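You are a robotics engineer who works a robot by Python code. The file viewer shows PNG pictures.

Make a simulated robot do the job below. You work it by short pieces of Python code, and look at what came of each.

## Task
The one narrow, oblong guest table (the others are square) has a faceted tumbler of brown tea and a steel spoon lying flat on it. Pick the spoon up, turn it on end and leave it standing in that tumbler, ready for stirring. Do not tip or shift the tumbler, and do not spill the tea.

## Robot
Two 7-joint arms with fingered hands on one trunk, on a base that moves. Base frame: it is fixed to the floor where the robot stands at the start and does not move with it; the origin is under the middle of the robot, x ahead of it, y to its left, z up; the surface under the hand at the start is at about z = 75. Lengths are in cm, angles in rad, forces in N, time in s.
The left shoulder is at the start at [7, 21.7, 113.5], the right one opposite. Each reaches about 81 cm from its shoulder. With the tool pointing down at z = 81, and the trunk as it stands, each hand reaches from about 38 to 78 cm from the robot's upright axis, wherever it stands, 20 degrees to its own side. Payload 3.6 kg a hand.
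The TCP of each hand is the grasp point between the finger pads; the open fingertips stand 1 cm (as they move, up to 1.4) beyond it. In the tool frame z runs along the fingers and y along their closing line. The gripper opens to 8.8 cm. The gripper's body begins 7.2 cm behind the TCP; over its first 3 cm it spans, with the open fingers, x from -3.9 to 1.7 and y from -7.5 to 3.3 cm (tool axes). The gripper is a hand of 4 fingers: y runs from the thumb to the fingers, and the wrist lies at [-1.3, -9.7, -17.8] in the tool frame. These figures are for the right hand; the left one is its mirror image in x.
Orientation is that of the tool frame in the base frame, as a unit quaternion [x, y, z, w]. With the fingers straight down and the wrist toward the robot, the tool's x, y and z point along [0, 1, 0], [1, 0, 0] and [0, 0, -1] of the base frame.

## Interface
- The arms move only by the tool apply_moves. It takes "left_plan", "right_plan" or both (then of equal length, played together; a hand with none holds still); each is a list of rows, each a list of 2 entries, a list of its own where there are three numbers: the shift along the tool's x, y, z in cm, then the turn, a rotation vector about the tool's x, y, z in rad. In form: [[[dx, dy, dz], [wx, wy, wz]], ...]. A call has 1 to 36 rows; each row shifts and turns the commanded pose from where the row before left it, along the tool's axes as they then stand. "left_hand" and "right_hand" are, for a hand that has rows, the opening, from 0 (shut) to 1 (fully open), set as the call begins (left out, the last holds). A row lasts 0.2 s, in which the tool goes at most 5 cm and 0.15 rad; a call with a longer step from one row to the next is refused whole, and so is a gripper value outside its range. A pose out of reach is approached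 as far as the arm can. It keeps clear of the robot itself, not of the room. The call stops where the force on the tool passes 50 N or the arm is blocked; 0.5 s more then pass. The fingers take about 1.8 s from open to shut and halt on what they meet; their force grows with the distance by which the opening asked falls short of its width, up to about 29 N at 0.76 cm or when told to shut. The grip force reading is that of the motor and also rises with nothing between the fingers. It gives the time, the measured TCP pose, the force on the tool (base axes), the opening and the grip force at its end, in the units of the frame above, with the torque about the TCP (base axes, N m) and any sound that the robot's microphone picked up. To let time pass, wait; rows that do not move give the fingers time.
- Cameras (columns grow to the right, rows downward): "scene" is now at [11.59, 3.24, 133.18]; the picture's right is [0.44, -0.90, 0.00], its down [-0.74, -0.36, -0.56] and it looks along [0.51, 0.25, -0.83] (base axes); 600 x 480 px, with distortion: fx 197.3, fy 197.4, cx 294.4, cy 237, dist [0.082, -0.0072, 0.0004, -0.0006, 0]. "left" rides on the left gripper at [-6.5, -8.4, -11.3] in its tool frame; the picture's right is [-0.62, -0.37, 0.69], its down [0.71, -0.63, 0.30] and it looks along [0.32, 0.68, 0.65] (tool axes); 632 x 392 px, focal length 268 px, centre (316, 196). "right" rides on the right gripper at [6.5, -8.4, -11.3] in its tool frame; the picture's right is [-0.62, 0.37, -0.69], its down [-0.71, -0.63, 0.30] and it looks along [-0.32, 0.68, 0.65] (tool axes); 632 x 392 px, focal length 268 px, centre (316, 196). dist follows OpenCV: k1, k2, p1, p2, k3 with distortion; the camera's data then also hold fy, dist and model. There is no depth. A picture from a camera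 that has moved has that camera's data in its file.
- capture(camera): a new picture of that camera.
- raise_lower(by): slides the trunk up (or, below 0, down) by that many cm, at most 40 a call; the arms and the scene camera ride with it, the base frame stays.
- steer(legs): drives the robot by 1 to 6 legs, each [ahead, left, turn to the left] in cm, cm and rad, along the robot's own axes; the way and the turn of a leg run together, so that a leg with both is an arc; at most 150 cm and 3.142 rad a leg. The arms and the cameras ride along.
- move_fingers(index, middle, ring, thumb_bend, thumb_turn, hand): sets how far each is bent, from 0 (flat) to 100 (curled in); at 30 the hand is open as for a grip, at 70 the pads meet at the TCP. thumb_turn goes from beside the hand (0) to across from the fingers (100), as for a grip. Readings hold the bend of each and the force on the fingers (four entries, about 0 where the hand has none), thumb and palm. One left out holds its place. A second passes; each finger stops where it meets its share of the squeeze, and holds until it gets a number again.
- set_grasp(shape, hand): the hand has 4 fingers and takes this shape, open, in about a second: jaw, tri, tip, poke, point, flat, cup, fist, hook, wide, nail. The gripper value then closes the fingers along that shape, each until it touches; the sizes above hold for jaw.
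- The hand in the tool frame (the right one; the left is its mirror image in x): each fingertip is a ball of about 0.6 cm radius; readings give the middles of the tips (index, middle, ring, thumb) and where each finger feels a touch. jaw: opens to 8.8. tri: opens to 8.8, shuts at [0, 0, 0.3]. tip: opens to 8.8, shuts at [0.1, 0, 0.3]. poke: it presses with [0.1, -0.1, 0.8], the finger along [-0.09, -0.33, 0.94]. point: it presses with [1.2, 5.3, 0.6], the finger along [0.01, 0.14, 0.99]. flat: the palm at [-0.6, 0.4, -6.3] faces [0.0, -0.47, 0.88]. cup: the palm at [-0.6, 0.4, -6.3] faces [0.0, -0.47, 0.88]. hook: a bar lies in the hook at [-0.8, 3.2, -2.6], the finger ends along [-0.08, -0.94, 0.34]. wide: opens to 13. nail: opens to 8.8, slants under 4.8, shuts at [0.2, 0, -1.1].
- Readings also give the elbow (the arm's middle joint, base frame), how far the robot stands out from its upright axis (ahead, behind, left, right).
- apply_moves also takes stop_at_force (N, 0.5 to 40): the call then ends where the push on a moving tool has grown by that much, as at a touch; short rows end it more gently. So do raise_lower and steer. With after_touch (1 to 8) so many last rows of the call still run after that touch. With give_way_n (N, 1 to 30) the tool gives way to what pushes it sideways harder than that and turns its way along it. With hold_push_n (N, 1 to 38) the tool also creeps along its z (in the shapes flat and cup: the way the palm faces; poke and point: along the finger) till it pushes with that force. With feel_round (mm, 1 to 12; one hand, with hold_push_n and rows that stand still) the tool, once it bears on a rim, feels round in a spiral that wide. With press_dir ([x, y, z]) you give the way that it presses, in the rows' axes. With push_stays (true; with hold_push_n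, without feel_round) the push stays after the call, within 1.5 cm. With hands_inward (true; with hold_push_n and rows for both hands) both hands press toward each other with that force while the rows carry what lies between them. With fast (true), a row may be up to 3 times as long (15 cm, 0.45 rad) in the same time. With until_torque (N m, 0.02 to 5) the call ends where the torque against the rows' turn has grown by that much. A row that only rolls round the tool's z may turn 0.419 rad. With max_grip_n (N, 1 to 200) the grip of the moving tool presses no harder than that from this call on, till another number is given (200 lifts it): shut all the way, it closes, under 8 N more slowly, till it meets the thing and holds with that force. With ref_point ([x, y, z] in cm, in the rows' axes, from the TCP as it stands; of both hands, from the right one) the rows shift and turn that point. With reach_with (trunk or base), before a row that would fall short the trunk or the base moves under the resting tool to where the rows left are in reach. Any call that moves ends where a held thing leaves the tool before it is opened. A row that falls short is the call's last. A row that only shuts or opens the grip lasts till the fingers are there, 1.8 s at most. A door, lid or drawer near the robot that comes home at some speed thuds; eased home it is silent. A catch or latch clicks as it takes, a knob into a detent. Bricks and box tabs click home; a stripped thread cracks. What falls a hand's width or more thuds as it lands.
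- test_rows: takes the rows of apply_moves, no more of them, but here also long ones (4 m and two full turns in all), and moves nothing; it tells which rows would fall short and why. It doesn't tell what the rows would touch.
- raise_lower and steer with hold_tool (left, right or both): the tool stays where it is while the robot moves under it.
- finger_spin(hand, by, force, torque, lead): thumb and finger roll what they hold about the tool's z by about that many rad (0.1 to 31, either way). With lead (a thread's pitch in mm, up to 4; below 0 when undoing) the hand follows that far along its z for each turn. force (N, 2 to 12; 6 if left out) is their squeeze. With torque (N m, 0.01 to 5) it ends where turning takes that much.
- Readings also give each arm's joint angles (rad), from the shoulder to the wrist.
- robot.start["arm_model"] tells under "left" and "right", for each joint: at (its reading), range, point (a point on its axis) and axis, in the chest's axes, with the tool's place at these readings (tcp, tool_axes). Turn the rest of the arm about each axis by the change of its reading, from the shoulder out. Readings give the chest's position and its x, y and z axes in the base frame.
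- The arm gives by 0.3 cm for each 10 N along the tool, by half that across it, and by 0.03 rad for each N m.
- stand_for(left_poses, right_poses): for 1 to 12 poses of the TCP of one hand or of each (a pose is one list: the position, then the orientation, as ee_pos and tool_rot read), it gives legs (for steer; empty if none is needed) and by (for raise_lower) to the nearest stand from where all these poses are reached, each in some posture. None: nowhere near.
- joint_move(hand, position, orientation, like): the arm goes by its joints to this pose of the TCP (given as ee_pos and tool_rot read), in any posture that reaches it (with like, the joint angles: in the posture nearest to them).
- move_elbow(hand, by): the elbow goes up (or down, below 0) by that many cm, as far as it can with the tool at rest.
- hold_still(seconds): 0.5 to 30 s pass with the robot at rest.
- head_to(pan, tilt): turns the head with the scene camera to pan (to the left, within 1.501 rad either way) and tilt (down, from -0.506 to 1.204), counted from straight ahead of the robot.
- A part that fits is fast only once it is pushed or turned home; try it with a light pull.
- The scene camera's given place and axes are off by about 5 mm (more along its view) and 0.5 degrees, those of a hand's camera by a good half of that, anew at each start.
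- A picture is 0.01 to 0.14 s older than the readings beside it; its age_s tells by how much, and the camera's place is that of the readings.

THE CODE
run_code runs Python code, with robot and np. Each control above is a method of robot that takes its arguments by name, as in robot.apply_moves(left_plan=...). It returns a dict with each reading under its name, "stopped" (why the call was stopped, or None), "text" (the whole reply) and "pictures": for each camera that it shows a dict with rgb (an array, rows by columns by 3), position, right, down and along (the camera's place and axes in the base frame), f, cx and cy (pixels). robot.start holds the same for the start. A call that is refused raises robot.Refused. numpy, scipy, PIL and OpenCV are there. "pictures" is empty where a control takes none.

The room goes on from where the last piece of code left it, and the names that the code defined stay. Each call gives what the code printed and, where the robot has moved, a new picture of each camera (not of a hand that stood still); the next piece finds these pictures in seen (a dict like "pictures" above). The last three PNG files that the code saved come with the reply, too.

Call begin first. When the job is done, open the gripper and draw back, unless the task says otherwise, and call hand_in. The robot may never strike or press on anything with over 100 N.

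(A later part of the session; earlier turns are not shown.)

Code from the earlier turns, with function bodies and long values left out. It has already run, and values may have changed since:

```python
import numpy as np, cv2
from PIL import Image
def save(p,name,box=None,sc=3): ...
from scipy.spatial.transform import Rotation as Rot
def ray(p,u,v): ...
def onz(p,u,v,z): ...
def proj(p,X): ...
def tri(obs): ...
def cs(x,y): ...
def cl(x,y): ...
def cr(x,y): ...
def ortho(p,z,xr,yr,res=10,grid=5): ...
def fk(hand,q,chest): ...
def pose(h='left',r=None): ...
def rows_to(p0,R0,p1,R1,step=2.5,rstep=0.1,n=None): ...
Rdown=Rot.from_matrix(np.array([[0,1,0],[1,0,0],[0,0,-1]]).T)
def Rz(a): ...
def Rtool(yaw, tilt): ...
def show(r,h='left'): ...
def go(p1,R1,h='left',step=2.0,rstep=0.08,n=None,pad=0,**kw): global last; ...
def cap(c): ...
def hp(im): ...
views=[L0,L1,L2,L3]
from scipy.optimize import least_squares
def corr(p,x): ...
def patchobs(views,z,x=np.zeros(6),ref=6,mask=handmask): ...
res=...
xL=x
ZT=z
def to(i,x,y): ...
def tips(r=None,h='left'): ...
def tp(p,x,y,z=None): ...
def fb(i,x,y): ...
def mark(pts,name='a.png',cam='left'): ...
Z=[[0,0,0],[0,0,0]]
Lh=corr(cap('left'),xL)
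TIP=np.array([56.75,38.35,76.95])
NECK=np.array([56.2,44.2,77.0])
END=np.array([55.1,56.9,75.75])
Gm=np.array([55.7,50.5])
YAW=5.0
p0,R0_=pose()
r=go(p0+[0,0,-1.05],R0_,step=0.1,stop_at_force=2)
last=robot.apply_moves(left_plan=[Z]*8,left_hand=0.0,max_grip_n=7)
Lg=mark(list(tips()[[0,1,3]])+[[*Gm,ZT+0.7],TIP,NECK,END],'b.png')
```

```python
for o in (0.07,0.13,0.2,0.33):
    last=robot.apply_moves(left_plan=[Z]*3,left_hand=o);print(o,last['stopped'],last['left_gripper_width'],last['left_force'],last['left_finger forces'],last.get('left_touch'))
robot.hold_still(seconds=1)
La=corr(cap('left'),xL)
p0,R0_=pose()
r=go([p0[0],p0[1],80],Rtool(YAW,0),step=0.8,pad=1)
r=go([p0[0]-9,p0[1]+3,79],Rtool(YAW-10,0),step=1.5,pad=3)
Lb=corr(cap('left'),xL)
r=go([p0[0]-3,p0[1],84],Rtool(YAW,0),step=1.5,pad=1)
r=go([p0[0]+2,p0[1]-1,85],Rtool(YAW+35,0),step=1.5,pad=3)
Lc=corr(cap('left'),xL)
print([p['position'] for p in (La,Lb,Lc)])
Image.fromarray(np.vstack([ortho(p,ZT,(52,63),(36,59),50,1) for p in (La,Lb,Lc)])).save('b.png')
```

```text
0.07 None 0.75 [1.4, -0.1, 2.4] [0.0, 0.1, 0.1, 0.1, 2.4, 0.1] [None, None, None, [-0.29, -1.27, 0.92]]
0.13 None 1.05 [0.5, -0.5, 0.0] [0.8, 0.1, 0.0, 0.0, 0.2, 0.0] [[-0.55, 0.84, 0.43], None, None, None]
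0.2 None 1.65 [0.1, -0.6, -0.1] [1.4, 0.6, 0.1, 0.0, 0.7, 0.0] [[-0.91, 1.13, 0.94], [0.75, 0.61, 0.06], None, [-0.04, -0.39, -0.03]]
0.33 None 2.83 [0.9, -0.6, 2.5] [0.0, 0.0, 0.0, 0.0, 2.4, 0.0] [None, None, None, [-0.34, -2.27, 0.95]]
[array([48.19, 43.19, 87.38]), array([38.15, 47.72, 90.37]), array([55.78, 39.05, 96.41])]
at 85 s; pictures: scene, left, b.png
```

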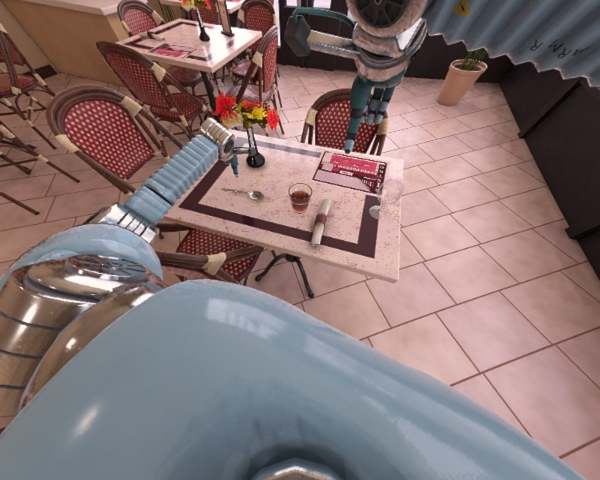

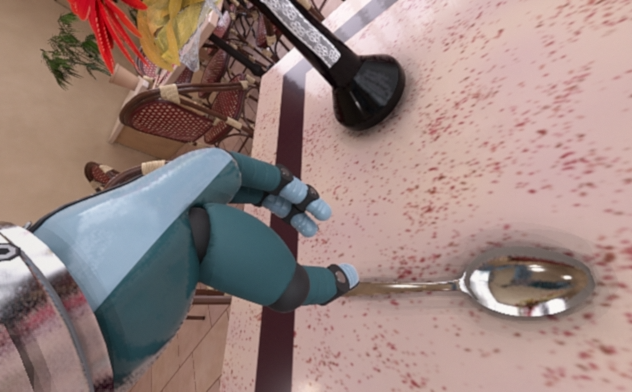

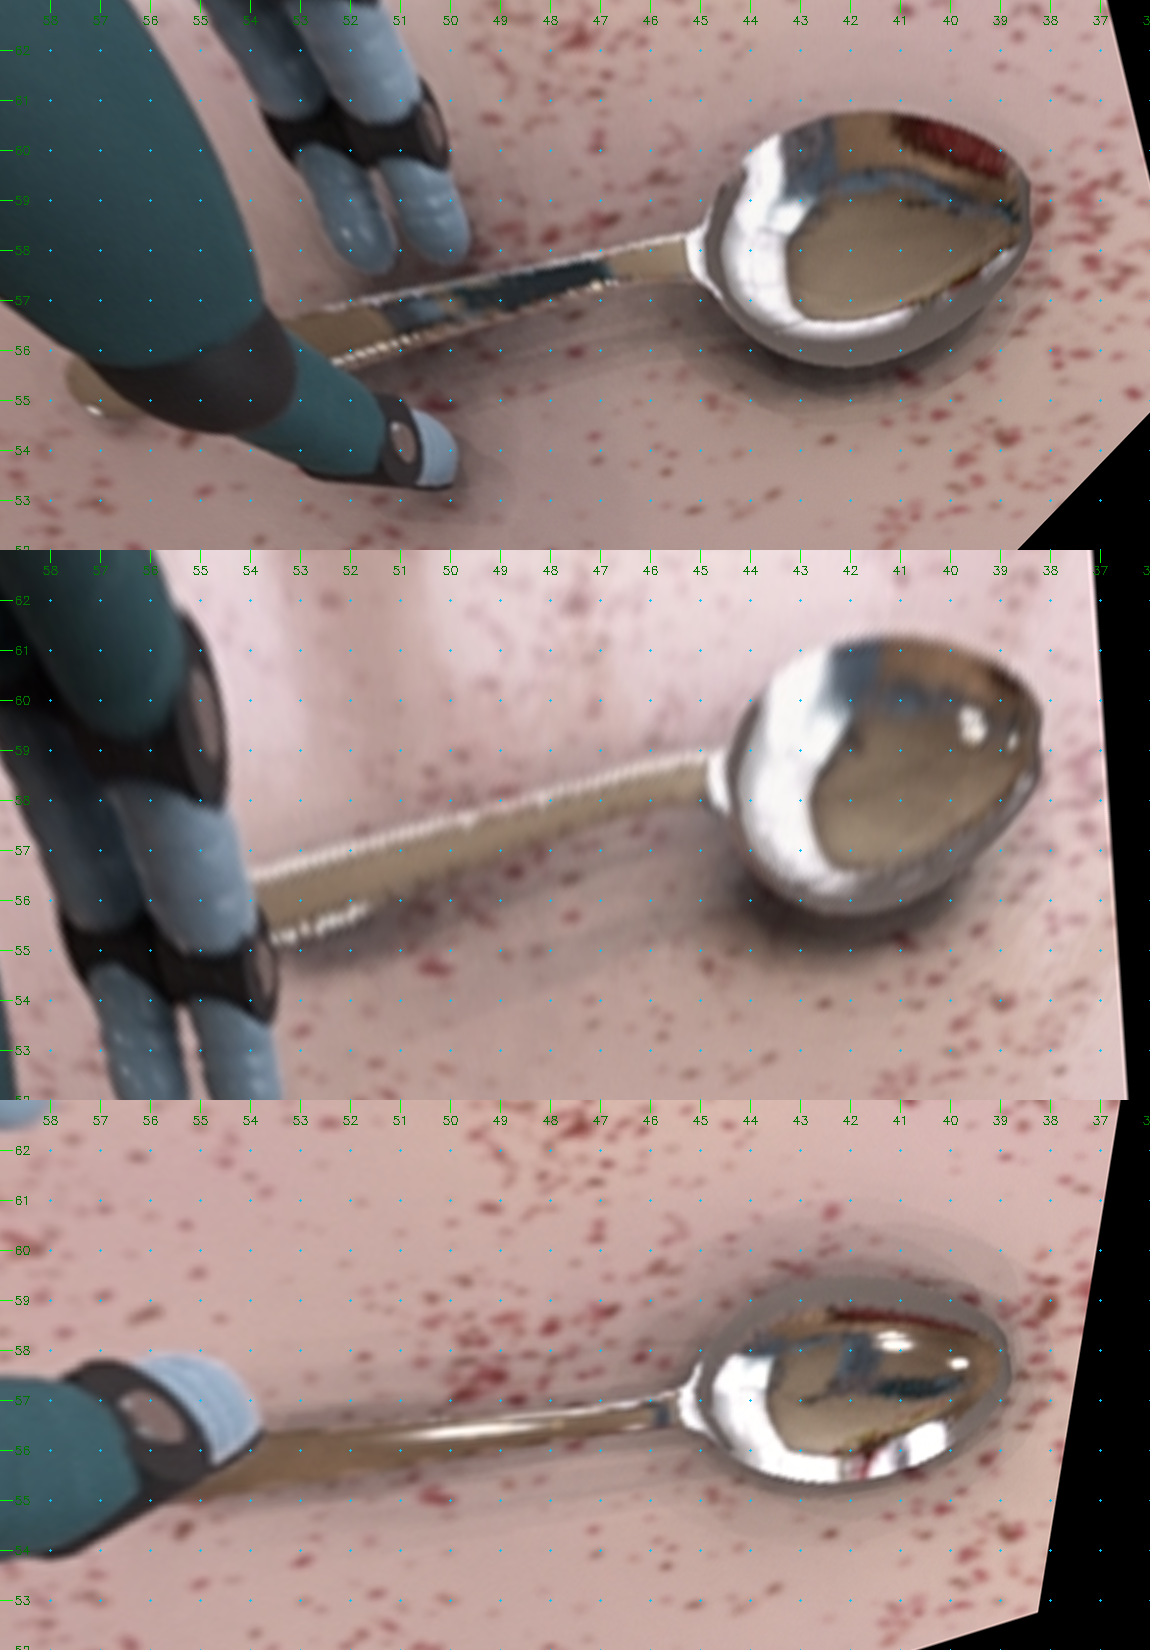

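```python
def Rt(yaw,tx=0,ty=0): return Rz(yaw)*Rot.from_euler('y',ty,degrees=True)*Rot.from_euler('x',tx,degrees=True)*Rdown
r=go([52,46,92],Rt(10),step=2)
def tgo(p,R,h='left',**kw):
    p0,R0_=pose(h)
    t=robot.test_rows(**{h+'_plan':rows_to(p0,R0_,np.array(p,float),R,3,0.14)})['text'].split('\n')[0]
    if 'every row' not in t: print(t);return None
    r=go(p,R,h,**kw)
    if r['stopped']: print('STOPPED',r['stopped'])
    return r
for p,R in (([50,44,92],Rt(0,0,25)),([48,44,92],Rt(0,-30,10)),([52,42,97],Rt(0,30,0)),([52,42,95],Rt(0,0,-25))):
    r=tgo(p,R,step=2,rstep=0.1,pad=1)
    if r is None: continue
    print(r['left_ee_pos'],r['left_elbow']);robot.hold_still(seconds=0.5); views.append(cap('left'))
Image.fromarray(np.vstack([np.hstack([v['rgb'] for v in views[-4:-2]]),np.hstack([v['rgb'] for v in views[-2:]])])).save('a.png')
x=xL.copy();z=ZT
for it in range(2):
    obs=patchobs(views,z,x)
    sol=least_squares(res,np.r_[x,z],loss='soft_l1');x=sol.x[:6];z=sol.x[6]
    print(len(obs),sum(map(len,obs)),np.bincount([i for o in obs for i,_,_ in o]),x[:3],np.degrees(x[3:]),z,np.std(sol.fun[:-6])*0.05)
```

```text
[50.02, 44.04, 91.92] [17.63, 45.99, 104.19]
[48.09, 44.01, 92.02] [9.72, 47.46, 102.76]
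[51.9, 41.97, 97.04] [13.59, 47.61, 106.39]
[52.06, 42.08, 94.99] [6.47, 48.72, 119.21]
41 284 [39 37 29 22 13  6 23 34 20 14 27 20] [ 0.19 -0.06  0.25] [-0.64  0.34 -0.23] 75.16829254040829 0.046825100927908085
41 286 [39 37 29 22 13  6 23 34 21 14 27 21] [ 0.19 -0.06  0.24] [-0.64  0.34 -0.23] 75.17304749206133 0.04690247255358152
at 97 s; pictures: scene, left, a.png
```

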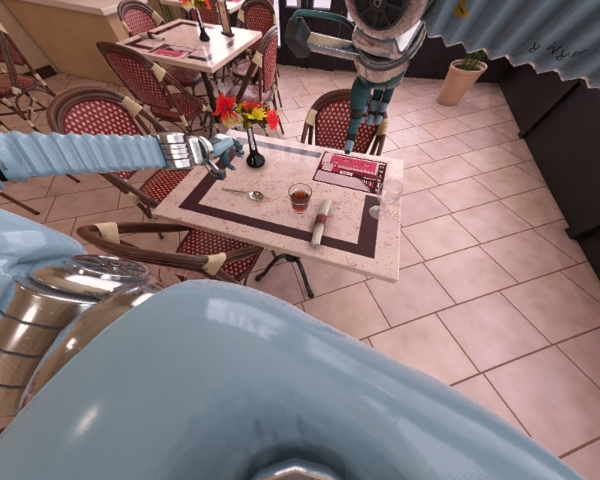

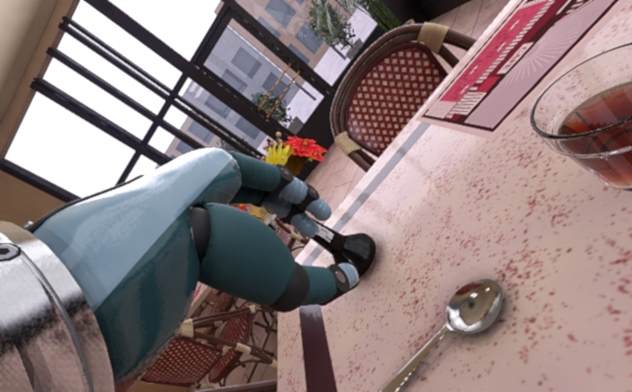

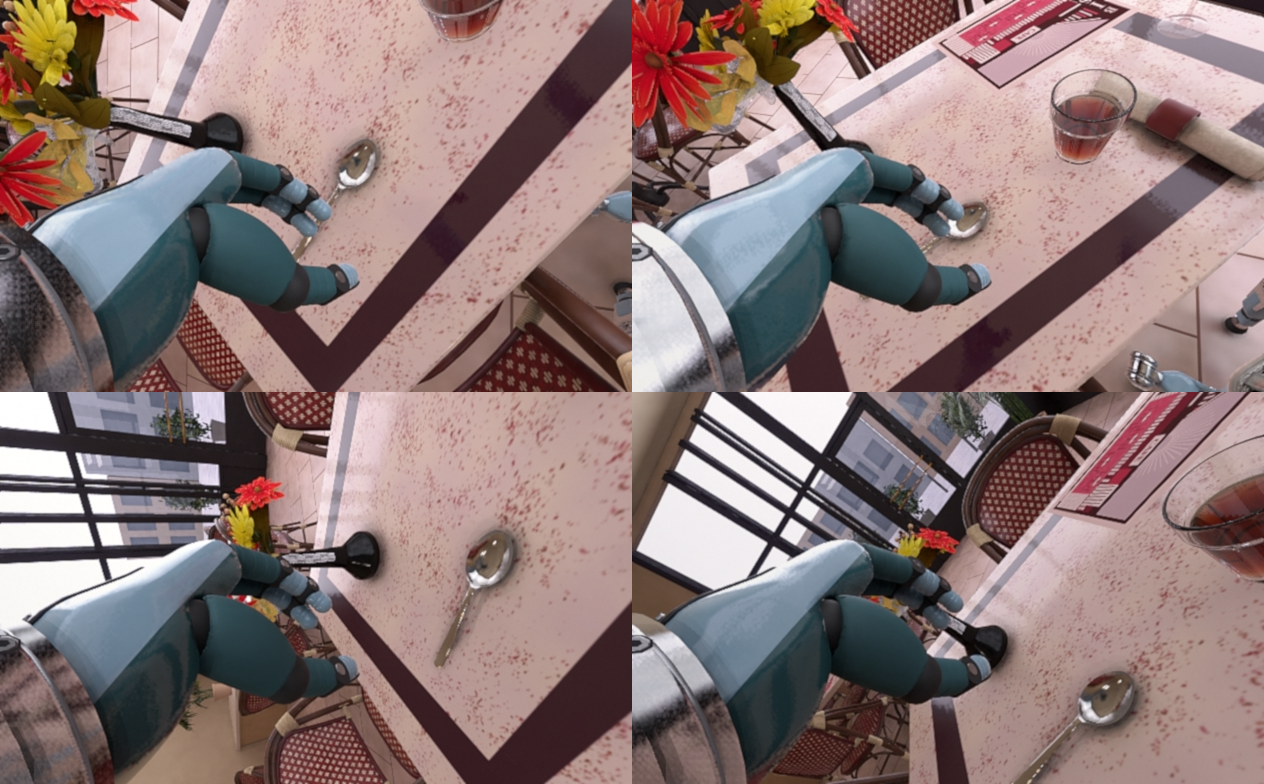

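```python
xL=x.copy();ZT=z
TIP=np.array([57.45,38.85,76.55]);NECK=np.array([56.85,44.8,76.6]);END=np.array([55.3,57.4,75.4])
Gm=np.array([56.1,50.85]);YAW=7.2
Rg=Rt(YAW,-6,0)
print(Rg.as_matrix().T)
r=tgo([54,49,86],Rg,step=2,rstep=0.1)
r=tgo([Gm[0]+0.05,Gm[1],78.2],Rg,step=1,pad=2);print(r['left_ee_pos'],r['left_elbow'])
p0,R0_=pose()
r=go([(Gm[0]+0.05+p0[0])/2,(Gm[1]+p0[1])/2,76.9],R0_,step=0.4,pad=2,stop_at_force=3);print(r['stopped'],r['left_ee_pos'])
p0,R0_=pose()
r=go(p0+[0,0,76.2-p0[2]],R0_,step=0.1,pad=2,stop_at_force=2);show(r);print(tips())
Lg=mark(list(tips()[[0,1,3]])+[[*Gm,ZT+0.7],TIP,NECK,END],'b.png')
```

```text
[[-0.12  0.99 -0.1 ]
 [ 0.99  0.13  0.  ]
 [ 0.01 -0.1  -0.99]]
left hand would fall short: row 3 (row 3: joint 1, 5 at its end (1 is at the shoulder); short by 0.8 cm and 0.0 rad; another posture of the arm reaches the last pose; with reach_with the robot looks for a place from which the rows are in reach)
Traceback (most recent call last):
  File "code25", line 8, in <module>
    r=tgo([Gm[0]+0.05,Gm[1],78.2],Rg,step=1,pad=2);print(r['left_ee_pos'],r['left_elbow'])
                                                         ~^^^^^^^^^^^^^^^
TypeError: 'NoneType' object is not subscriptable
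at 98 s; pictures: scene, left
```

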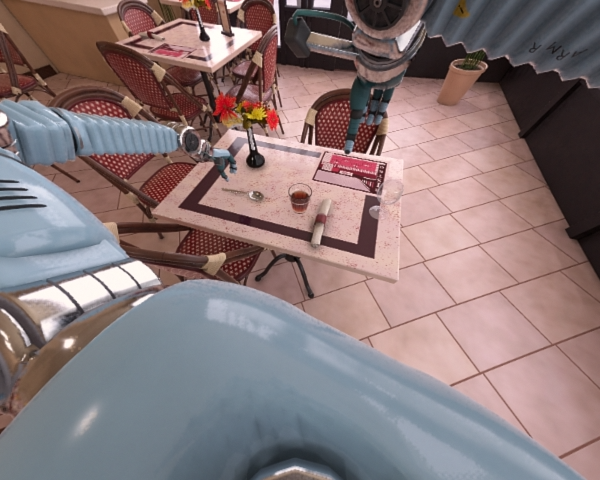

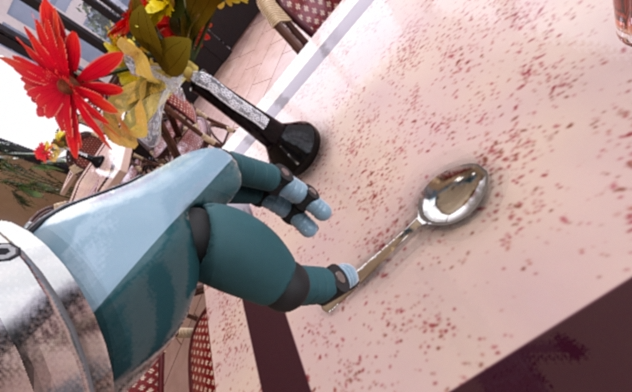

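```python
show(last)
last=robot.move_elbow(hand='left',by=-12);show(last)
```

```text
stopped None t 98.3
  ee_pos [53.98, 48.86, 86.13]
  tool_rot [0.661, 0.749, -0.034, 0.038]
  force [0.5, 0.1, -0.5]
  torque [0.03, 0.03, 0.01]
  gripper_width 2.88
  grip_force 0.0
  finger forces [0.0, 0.0, 0.0, 0.0, 0.0, 0.0]
  fingertips [[-0.75, 2.05, 0.34], [0.76, 1.97, 0.35], [2.08, -0.63, -4.6], [0.05, -2.18, 0.27]]
  bend [57.0, 57.0, 95.0, 58.0, 100.0]
  elbow [15.41, 47.78, 118.75]
  joint angles [-0.744, 1.881, 0.236, 1.492, 1.895, -0.424, 0.138]
stopped None t 99.3
  ee_pos [53.94, 48.89, 86.1]
  tool_rot [0.661, 0.749, -0.033, 0.038]
  force [0.7, 0.8, -0.1]
  torque [-0.03, 0.01, -0.04]
  gripper_width 2.88
  grip_force 0.1
  finger forces [0.0, 0.0, 0.0, 0.0, 0.0, 0.1]
  fingertips [[-0.75, 2.05, 0.34], [0.76, 1.97, 0.35], [2.08, -0.63, -4.6], [0.05, -2.18, 0.27]]
  bend [57.0, 57.0, 95.0, 58.0, 100.0]
  elbow [13.81, 48.82, 115.18]
  joint angles [-0.956, 1.751, 0.581, 1.497, 1.688, -0.548, 0.201]
at 99 s; pictures: scene
```

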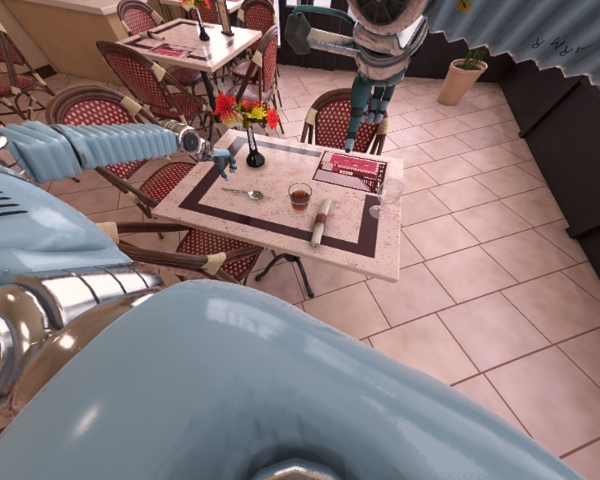

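```python
r=tgo([50,45,92],Rt(9),step=2,rstep=0.1);show(last)
qa=np.array(last['left_joint angles']);qb=np.array([-0.15,1.08,0.302,1.951,0.93,-1.243,0.363])
path=[]
for t in np.linspace(0,1,7):
    tcp,R,pts=fk('left',qa+(qb-qa)*t,np.array(last['chest position']));print(tcp,pts[3]);path.append(tcp)
path=np.array(path)
if path[:,0].max()<58 and path[:,2].min()>86 and path[:,1].min()>34:
    last=robot.joint_move(hand='left',position=[48.9,42.9,91.1],orientation=Rt(9).as_quat().tolist(),like=qb.tolist());show(last)
print(last['chest position'])
```

```text
stopped None t 100.8
  ee_pos [50.12, 45.13, 92.0]
  tool_rot [0.648, 0.762, 0.001, 0.0]
  force [0.0, 0.8, -0.2]
  torque [0.01, 0.02, 0.01]
  gripper_width 2.88
  grip_force 0.1
  finger forces [0.1, 0.0, 0.0, 0.0, 0.0, 0.0]
  fingertips [[-0.75, 2.05, 0.34], [0.76, 1.97, 0.35], [2.08, -0.63, -4.6], [0.05, -2.18, 0.27]]
  bend [57.0, 57.0, 95.0, 58.0, 100.0]
  elbow [8.34, 49.7, 111.44]
  joint angles [-0.709, 1.482, 0.649, 1.859, 1.201, -0.942, 0.492]
[50.03 45.14 91.95] [  8.21  49.52 111.26]
[49.22 45.96 91.83] [  7.32  49.39 109.71]
[48.62 46.28 91.59] [  6.74  49.12 108.  ]
[48.28 46.11 91.31] [  6.5   48.7  106.19]
[48.21 45.48 91.05] [  6.59  48.14 104.33]
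[48.42 44.42 90.91] [  7.04  47.44 102.49]
[48.88 42.96 90.94] [  7.82  46.61 100.73]
stopped None t 102.4
  ee_pos [48.77, 42.89, 91.01]
  tool_rot [0.651, 0.759, 0.001, -0.002]
  force [0.2, -0.3, -0.7]
  torque [0.01, -0.05, 0.0]
  gripper_width 2.88
  grip_force 0.1
  finger forces [0.0, 0.0, 0.0, 0.0, 0.0, 0.0]
  fingertips [[-0.75, 2.05, 0.34], [0.76, 1.97, 0.35], [2.08, -0.63, -4.6], [0.05, -2.18, 0.27]]
  bend [57.0, 57.0, 95.0, 58.0, 100.0]
  elbow [8.16, 46.48, 100.58]
  joint angles [-0.141, 1.073, 0.297, 1.955, 0.918, -1.26, 0.365]
[0.03, 0.02, 113.48]
at 102 s; pictures: scene, left
```

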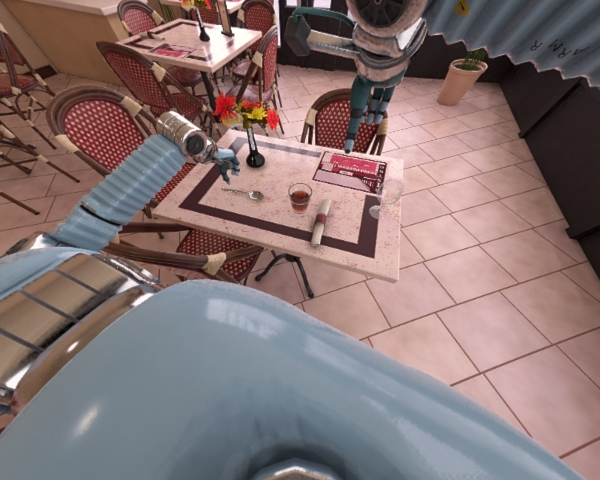

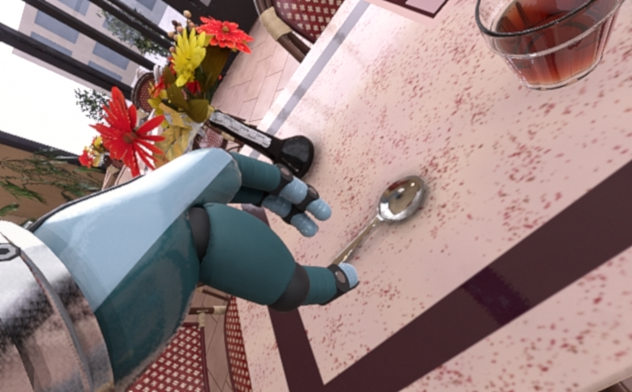

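```python
r=tgo([54,49,85],Rg,step=2,rstep=0.1)
r=tgo([Gm[0]+0.05,Gm[1],78.2],Rg,step=1,pad=2);print(r['left_ee_pos'],r['left_elbow'])
p0,R0_=pose()
r=go([(Gm[0]+0.05+p0[0])/2,(Gm[1]+p0[1])/2,76.9],R0_,step=0.4,pad=2,stop_at_force=3);print(r['stopped'],r['left_ee_pos'])
p0,R0_=pose()
r=go(p0+[0,0,76.2-p0[2]],R0_,step=0.1,pad=2,stop_at_force=2);show(r);print(tips())
Lg=mark(list(tips()[[0,1,3]])+[[*Gm,ZT+0.7],TIP,NECK,END],'b.png')
```

```text
[56.2, 50.83, 78.23] [15.51, 42.9, 97.06]
None [56.28, 50.84, 76.83]
stopped None t 109.5
  ee_pos [56.23, 51.0, 76.14]
  tool_rot [0.66, 0.75, -0.033, 0.042]
  force [-0.4, -0.4, 0.0]
  torque [0.01, 0.04, 0.0]
  gripper_width 2.88
  grip_force 0.1
  finger forces [0.0, 0.1, 0.1, 0.0, 0.0, 0.1]
  fingertips [[-0.75, 2.05, 0.34], [0.76, 1.97, 0.35], [2.08, -0.63, -4.6], [0.05, -2.18, 0.27]]
  bend [57.0, 57.0, 95.0, 58.0, 100.0]
  elbow [15.58, 42.48, 96.53]
  joint angles [0.319, 0.848, -0.091, 1.14, 1.038, -0.906, -0.175]
[[58.36 50.49 75.89]
 [58.09 51.96 75.72]
 [55.25 53.45 80.49]
 [54.07 50.74 75.85]]
at 110 s; pictures: scene, left, b.png
```

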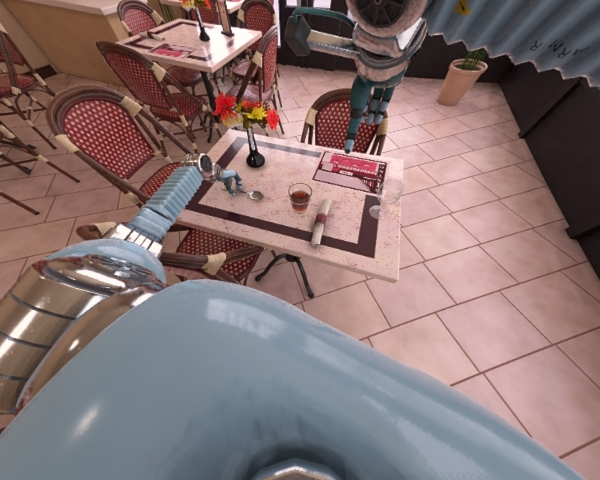

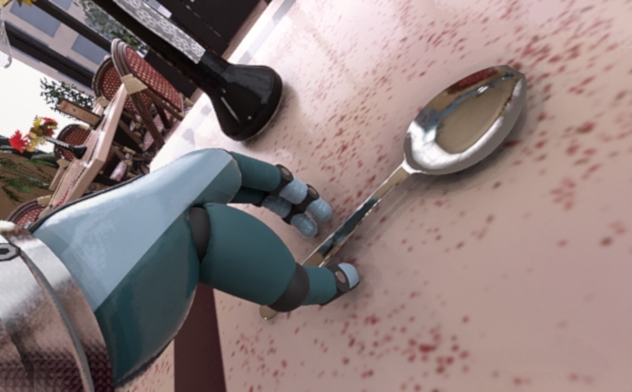

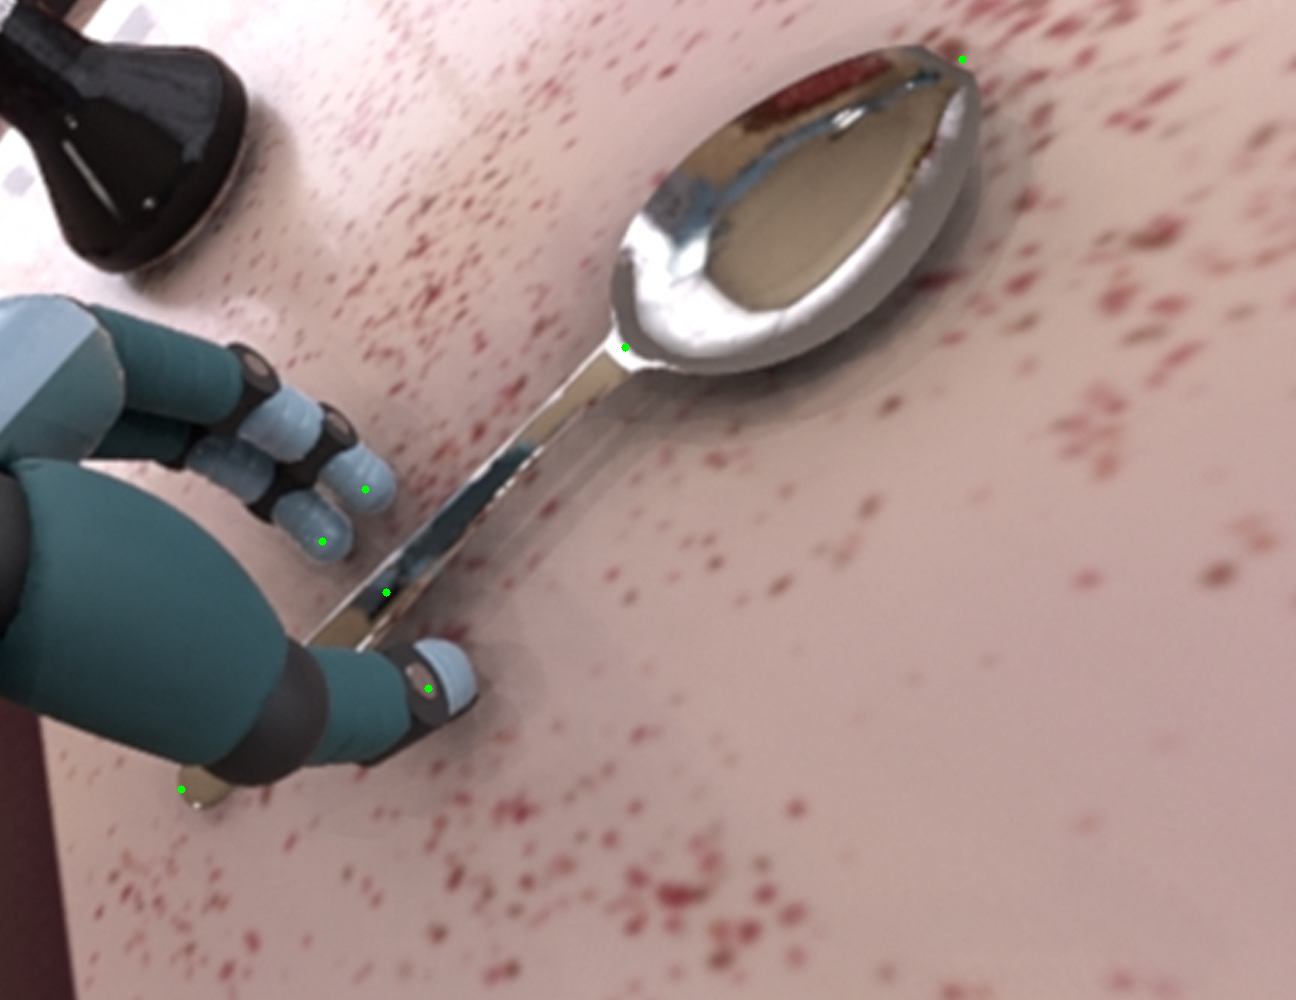

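```python
p0,R0_=pose()
r=go(p0+[0,0,0.12],R0_,pad=2)
crops=[]
def step(o,g=7):
    global last
    last=robot.apply_moves(left_plan=[Z]*3,left_hand=o,max_grip_n=g)
    print(o,last['left_ee_pos'],'w',last['left_gripper_width'],'g',last['left_grip_force'],last['left_force'],last['left_finger forces'],'\n   tips',last['left_fingertips'],'\n   touch',last.get('left_touch'))
    crops.append(cv2.resize(cap('left')['rgb'][120:330,240:450],None,fx=3,fy=3,interpolation=cv2.INTER_CUBIC))
for o in (0.19,0.15,0.11): step(o)
Image.fromarray(np.hstack(crops)).save('a.png')
```

```text
0.19 [56.21, 50.82, 76.09] w 1.7 g 0.1 [0.1, 0.6, 0.7] [0.0, 0.0, 0.0, 0.1, 0.0, 0.0] 
   tips [[-0.68, 1.38, 0.26], [0.86, 1.43, 0.34], [2.08, -0.63, -4.6], [0.04, -1.36, 0.17]] 
   touch None
0.15 [56.21, 50.82, 76.08] w 1.16 g 0.1 [0.6, 0.4, 0.7] [0.1, 0.0, 0.1, 0.0, 0.0, 0.1] 
   tips [[-0.68, 1.17, 0.33], [0.83, 1.19, 0.32], [2.08, -0.63, -4.6], [-0.04, -1.28, 0.37]] 
   touch None
0.11 [56.21, 50.82, 76.08] w 0.94 g 0.1 [-0.4, -0.2, -0.8] [0.0, 0.0, 0.0, 0.0, 0.0, 0.0] 
   tips [[-0.75, 1.11, 0.39], [0.81, 1.11, 0.36], [2.08, -0.63, -4.6], [-0.09, -1.13, 0.33]] 
   touch None
at 114 s; pictures: scene, left, a.png
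```

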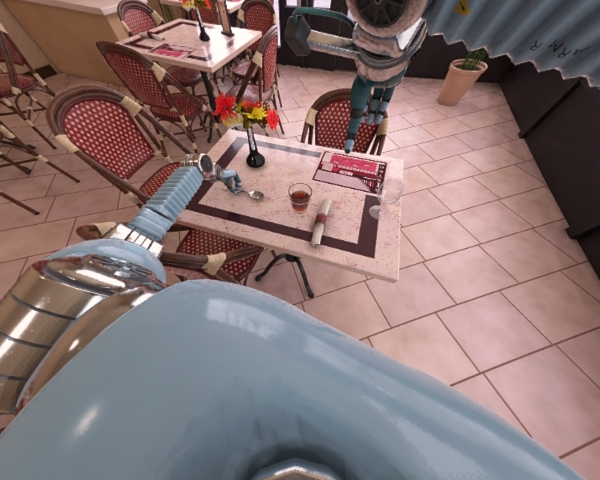

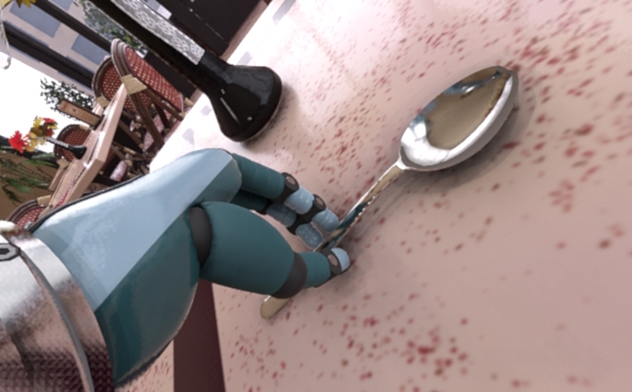

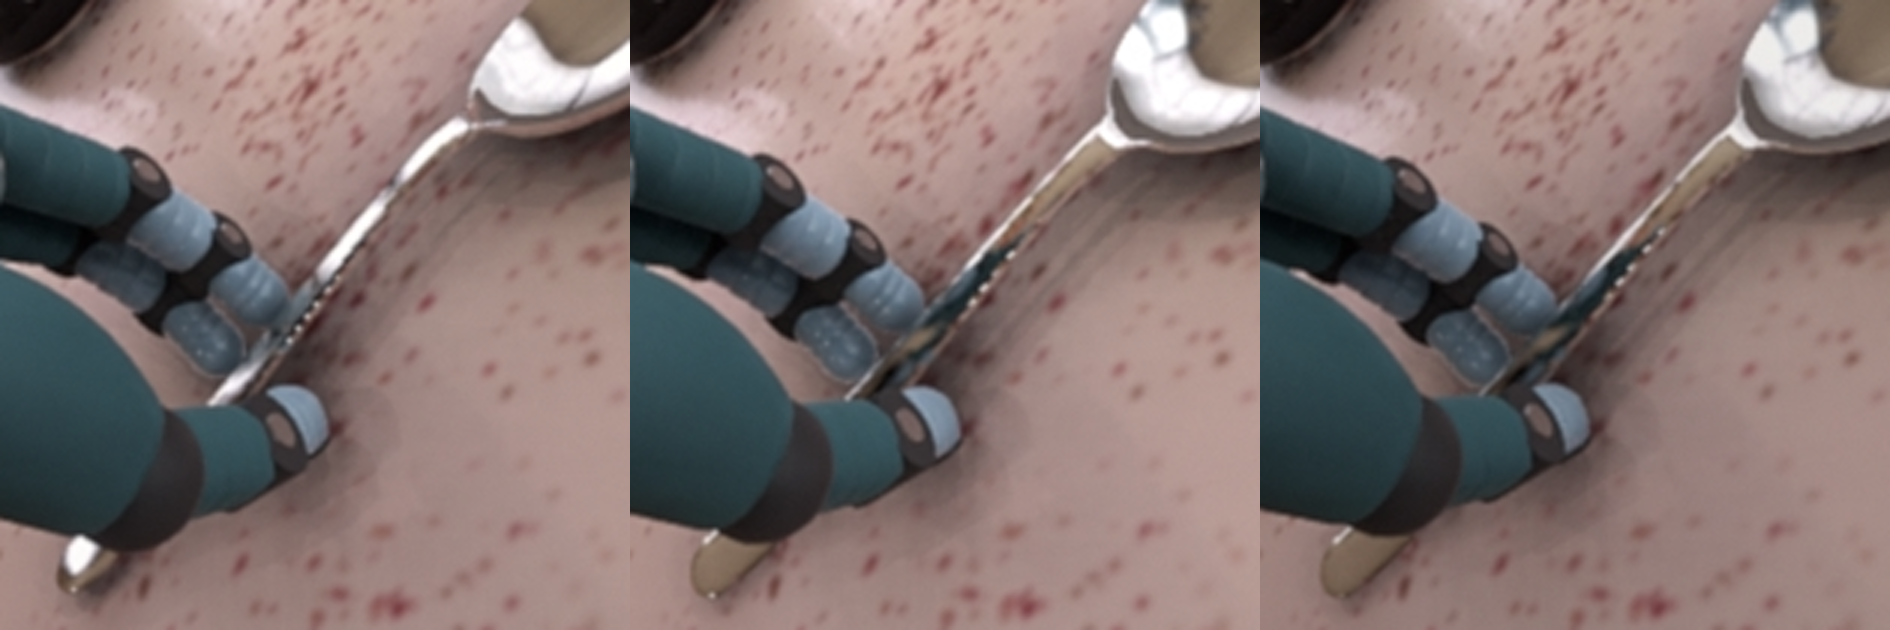

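```python
crops=[]
step(0.07)
robot.hold_still(seconds=1.0)
step(0.07)
Image.fromarray(np.hstack(crops)).save('a.png')
```

```text
0.07 [56.21, 50.83, 76.08] w 0.49 g 0.9 [0.6, -0.1, -0.3] [1.2, 1.4, 0.0, 0.1, 2.6, 0.1] 
   tips [[-0.72, 0.91, 0.35], [0.65, 0.9, 0.26], [2.1, -0.47, -5.17], [-0.09, -0.97, 0.27]] 
   touch [[-0.68, 0.4, 0.29], [0.71, 0.48, 0.3], None, [0.07, -0.43, 0.31]]
0.07 [56.21, 50.82, 76.1] w 0.4 g 0.3 [0.1, -0.3, 0.7] [0.7, 0.8, 0.0, 0.0, 1.7, 0.0] 
   tips [[-0.72, 0.91, 0.35], [0.64, 0.95, 0.36], [2.14, -0.63, -4.86], [-0.09, -0.97, 0.27]] 
   touch [[-0.68, 0.43, 0.24], [0.76, 0.36, 0.39], None, [0.01, -0.48, 0.29]]
at 117 s; pictures: scene, left, a.png
```

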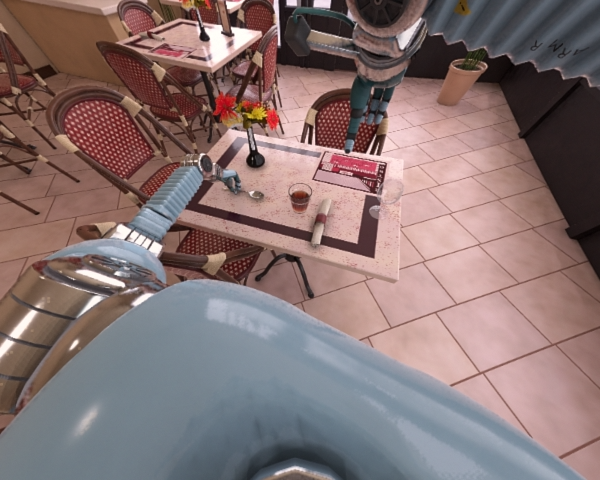

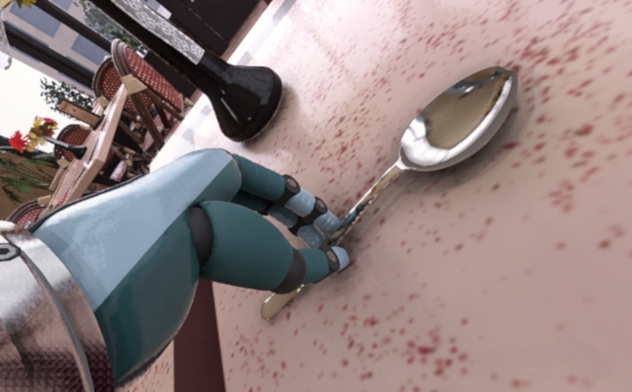

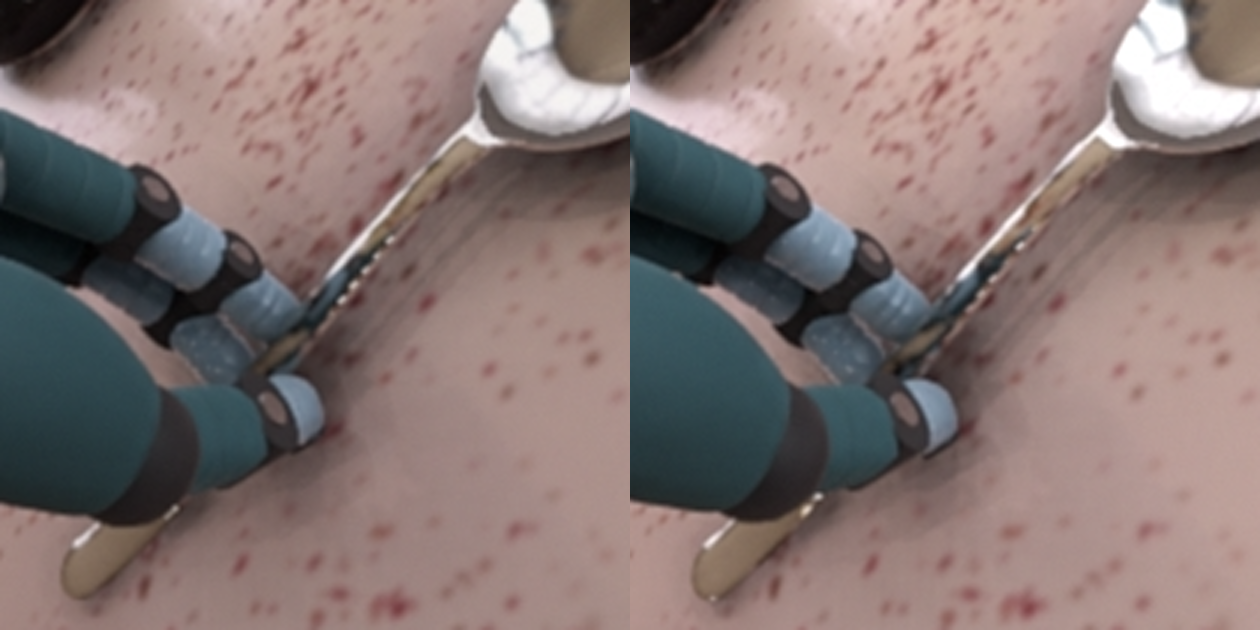

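```python
crops=[]
step(0.03,10)
last=robot.hold_still(seconds=2.0);print(last['left_finger forces'],last.get('left_touch'))
crops.append(cv2.resize(cap('left')['rgb'][120:330,240:450],None,fx=3,fy=3,interpolation=cv2.INTER_CUBIC))
Image.fromarray(np.hstack(crops)).save('a.png')
```

```text
0.03 [56.21, 50.82, 76.06] w 0.6 g 10.1 [0.2, -0.1, 1.3] [4.5, 4.4, 0.0, 0.0, 8.9, 0.0] 
   tips [[-0.62, 0.73, 0.29], [0.61, 0.93, 0.28], [2.13, -0.62, -5.29], [-0.08, -0.85, 0.25]] 
   touch [[-0.69, 0.46, 0.27], [0.79, 0.4, 0.33], None, [-0.02, -0.5, 0.14]]
[4.4, 4.5, 0.0, 0.0, 9.1, 0.1] [[-0.73, 0.38, 0.32], [0.69, 0.5, 0.31], None, [0.02, -0.49, 0.21]]
at 120 s; pictures: scene, a.png
```

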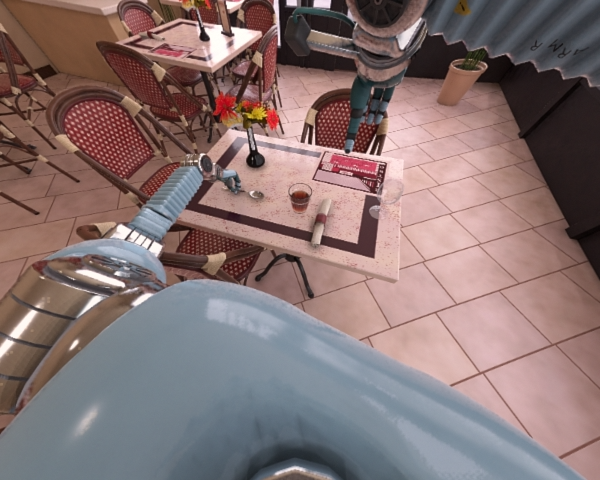

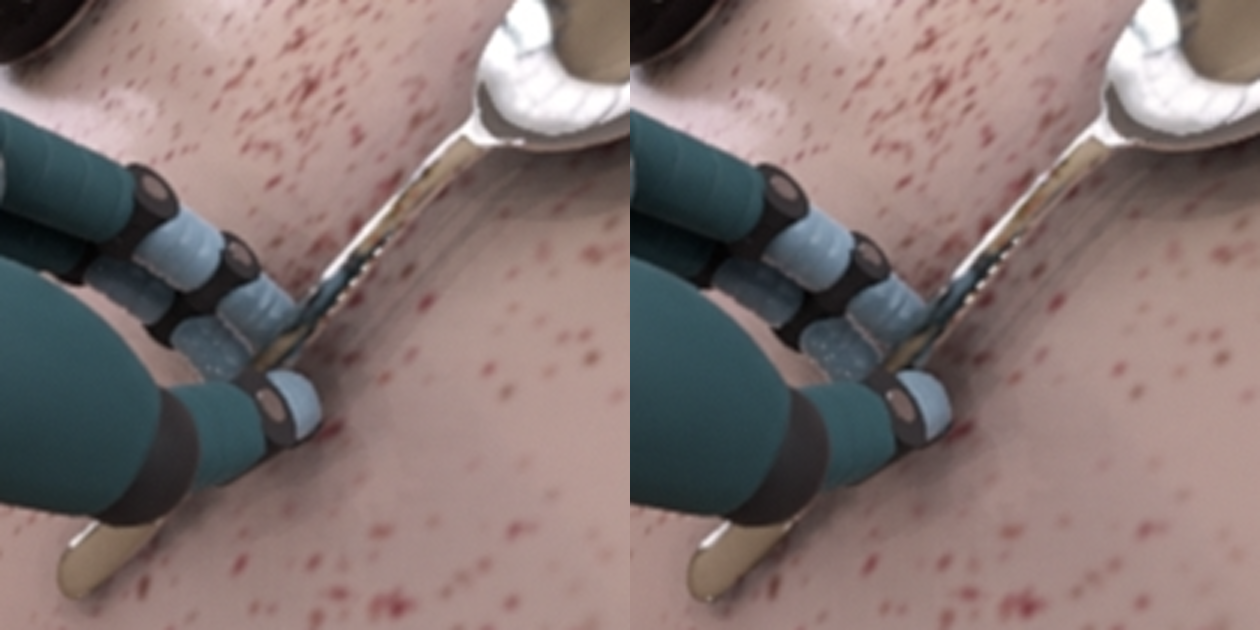

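```python
def brief(r): print(r['stopped'],r['time_s'],r['left_ee_pos'],'w',r['left_gripper_width'],r['left_finger forces'],r.get('left_touch'),r['left_force'],r['left_torque'])
crops=[]
p0,R0_=pose()
r=go(p0+[0,0,1.5],R0_,step=0.3,pad=1);brief(r)
A=cap('left')
last=robot.hold_still(seconds=4.0);brief(last)
B=cap('left')
Image.fromarray(np.hstack([cv2.resize(p['rgb'][30:340,240:560],None,fx=3,fy=3,interpolation=cv2.INTER_CUBIC) for p in (A,B)])).save('a.png')
```

```text
None 121.2 [56.27, 50.87, 77.57] w 0.6 [4.4, 4.2, 0.0, 0.0, 8.9, 0.0] [[-0.7, 0.55, 0.33], [0.72, 0.46, 0.15], None, [0.02, -0.52, 0.25]] [0.5, -0.4, -0.3] [0.01, 0.01, -0.02]
None 125.2 [56.29, 50.86, 77.6] w 0.32 [0.2, 0.0, 0.1, 0.1, 0.1, 0.0] None [0.1, 0.6, -0.8] [0.0, -0.01, 0.0]
at 125 s; pictures: scene, left, a.png
```

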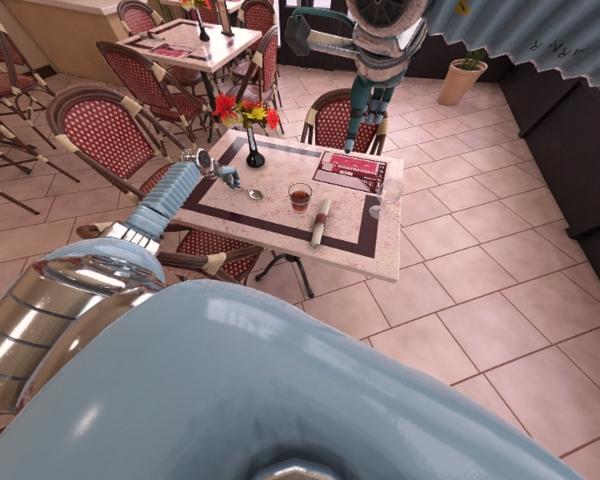

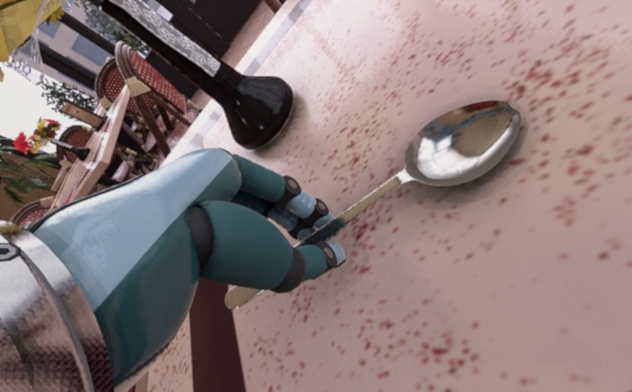

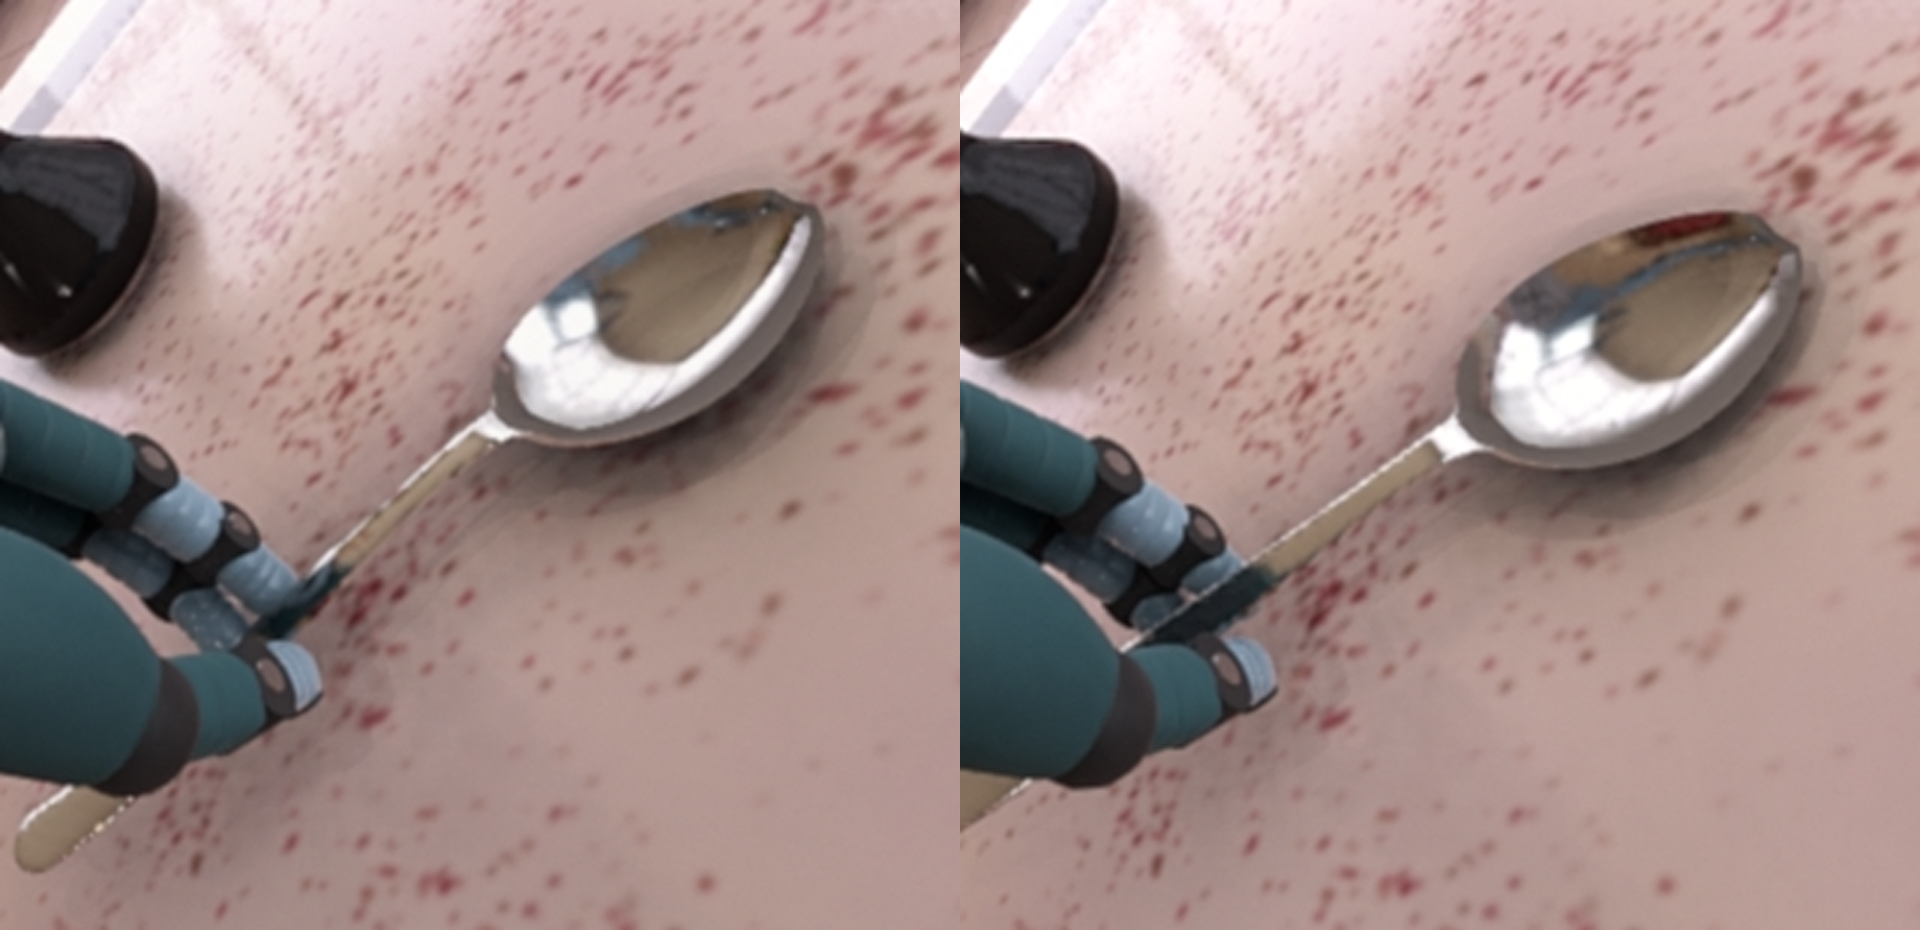

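```python
p0,R0_=pose()
r=go(p0+[0,0,-1.0],R0_,step=0.3,pad=1);brief(r)
Rv=[]
for p,R in (([38,4,104],Rt(45)),([33,10,98],Rt(75)),([26,12,104],Rt(60))):
    r=tgo(p,R,'right',step=2.5,rstep=0.12,pad=1)
    if r is None: continue
    print(r['right_ee_pos'],r['right_elbow'],r['left_ee_pos'],r['chest position']);robot.hold_still(seconds=0.5);Rv.append(cap('right'))
for i,v in enumerate(Rv): save(v,'abc'[i]+'.png',None,2)
```

```text
None 126.4 [56.27, 50.81, 76.61] w 0.01 [0.4, 0.0, 0.0, 0.0, 0.4, 0.0] [[-0.76, 0.51, -0.6], None, None, [-0.01, -0.24, -0.35]] [-0.2, -0.3, -0.5] [0.05, -0.03, -0.02]
[37.96, 4.04, 103.89] [30.49, -36.45, 118.81] [56.22, 50.9, 76.69] [0.07, 0.06, 113.48]
[33.01, 9.82, 98.08] [33.0, -32.22, 114.99] [56.17, 50.89, 76.67] [0.03, -0.0, 113.48]
[26.08, 12.01, 104.09] [33.11, -27.19, 120.56] [56.19, 50.87, 76.65] [-0.01, -0.11, 113.55]
at 133 s; pictures: scene, right, left, a.png, b.png, c.png
```

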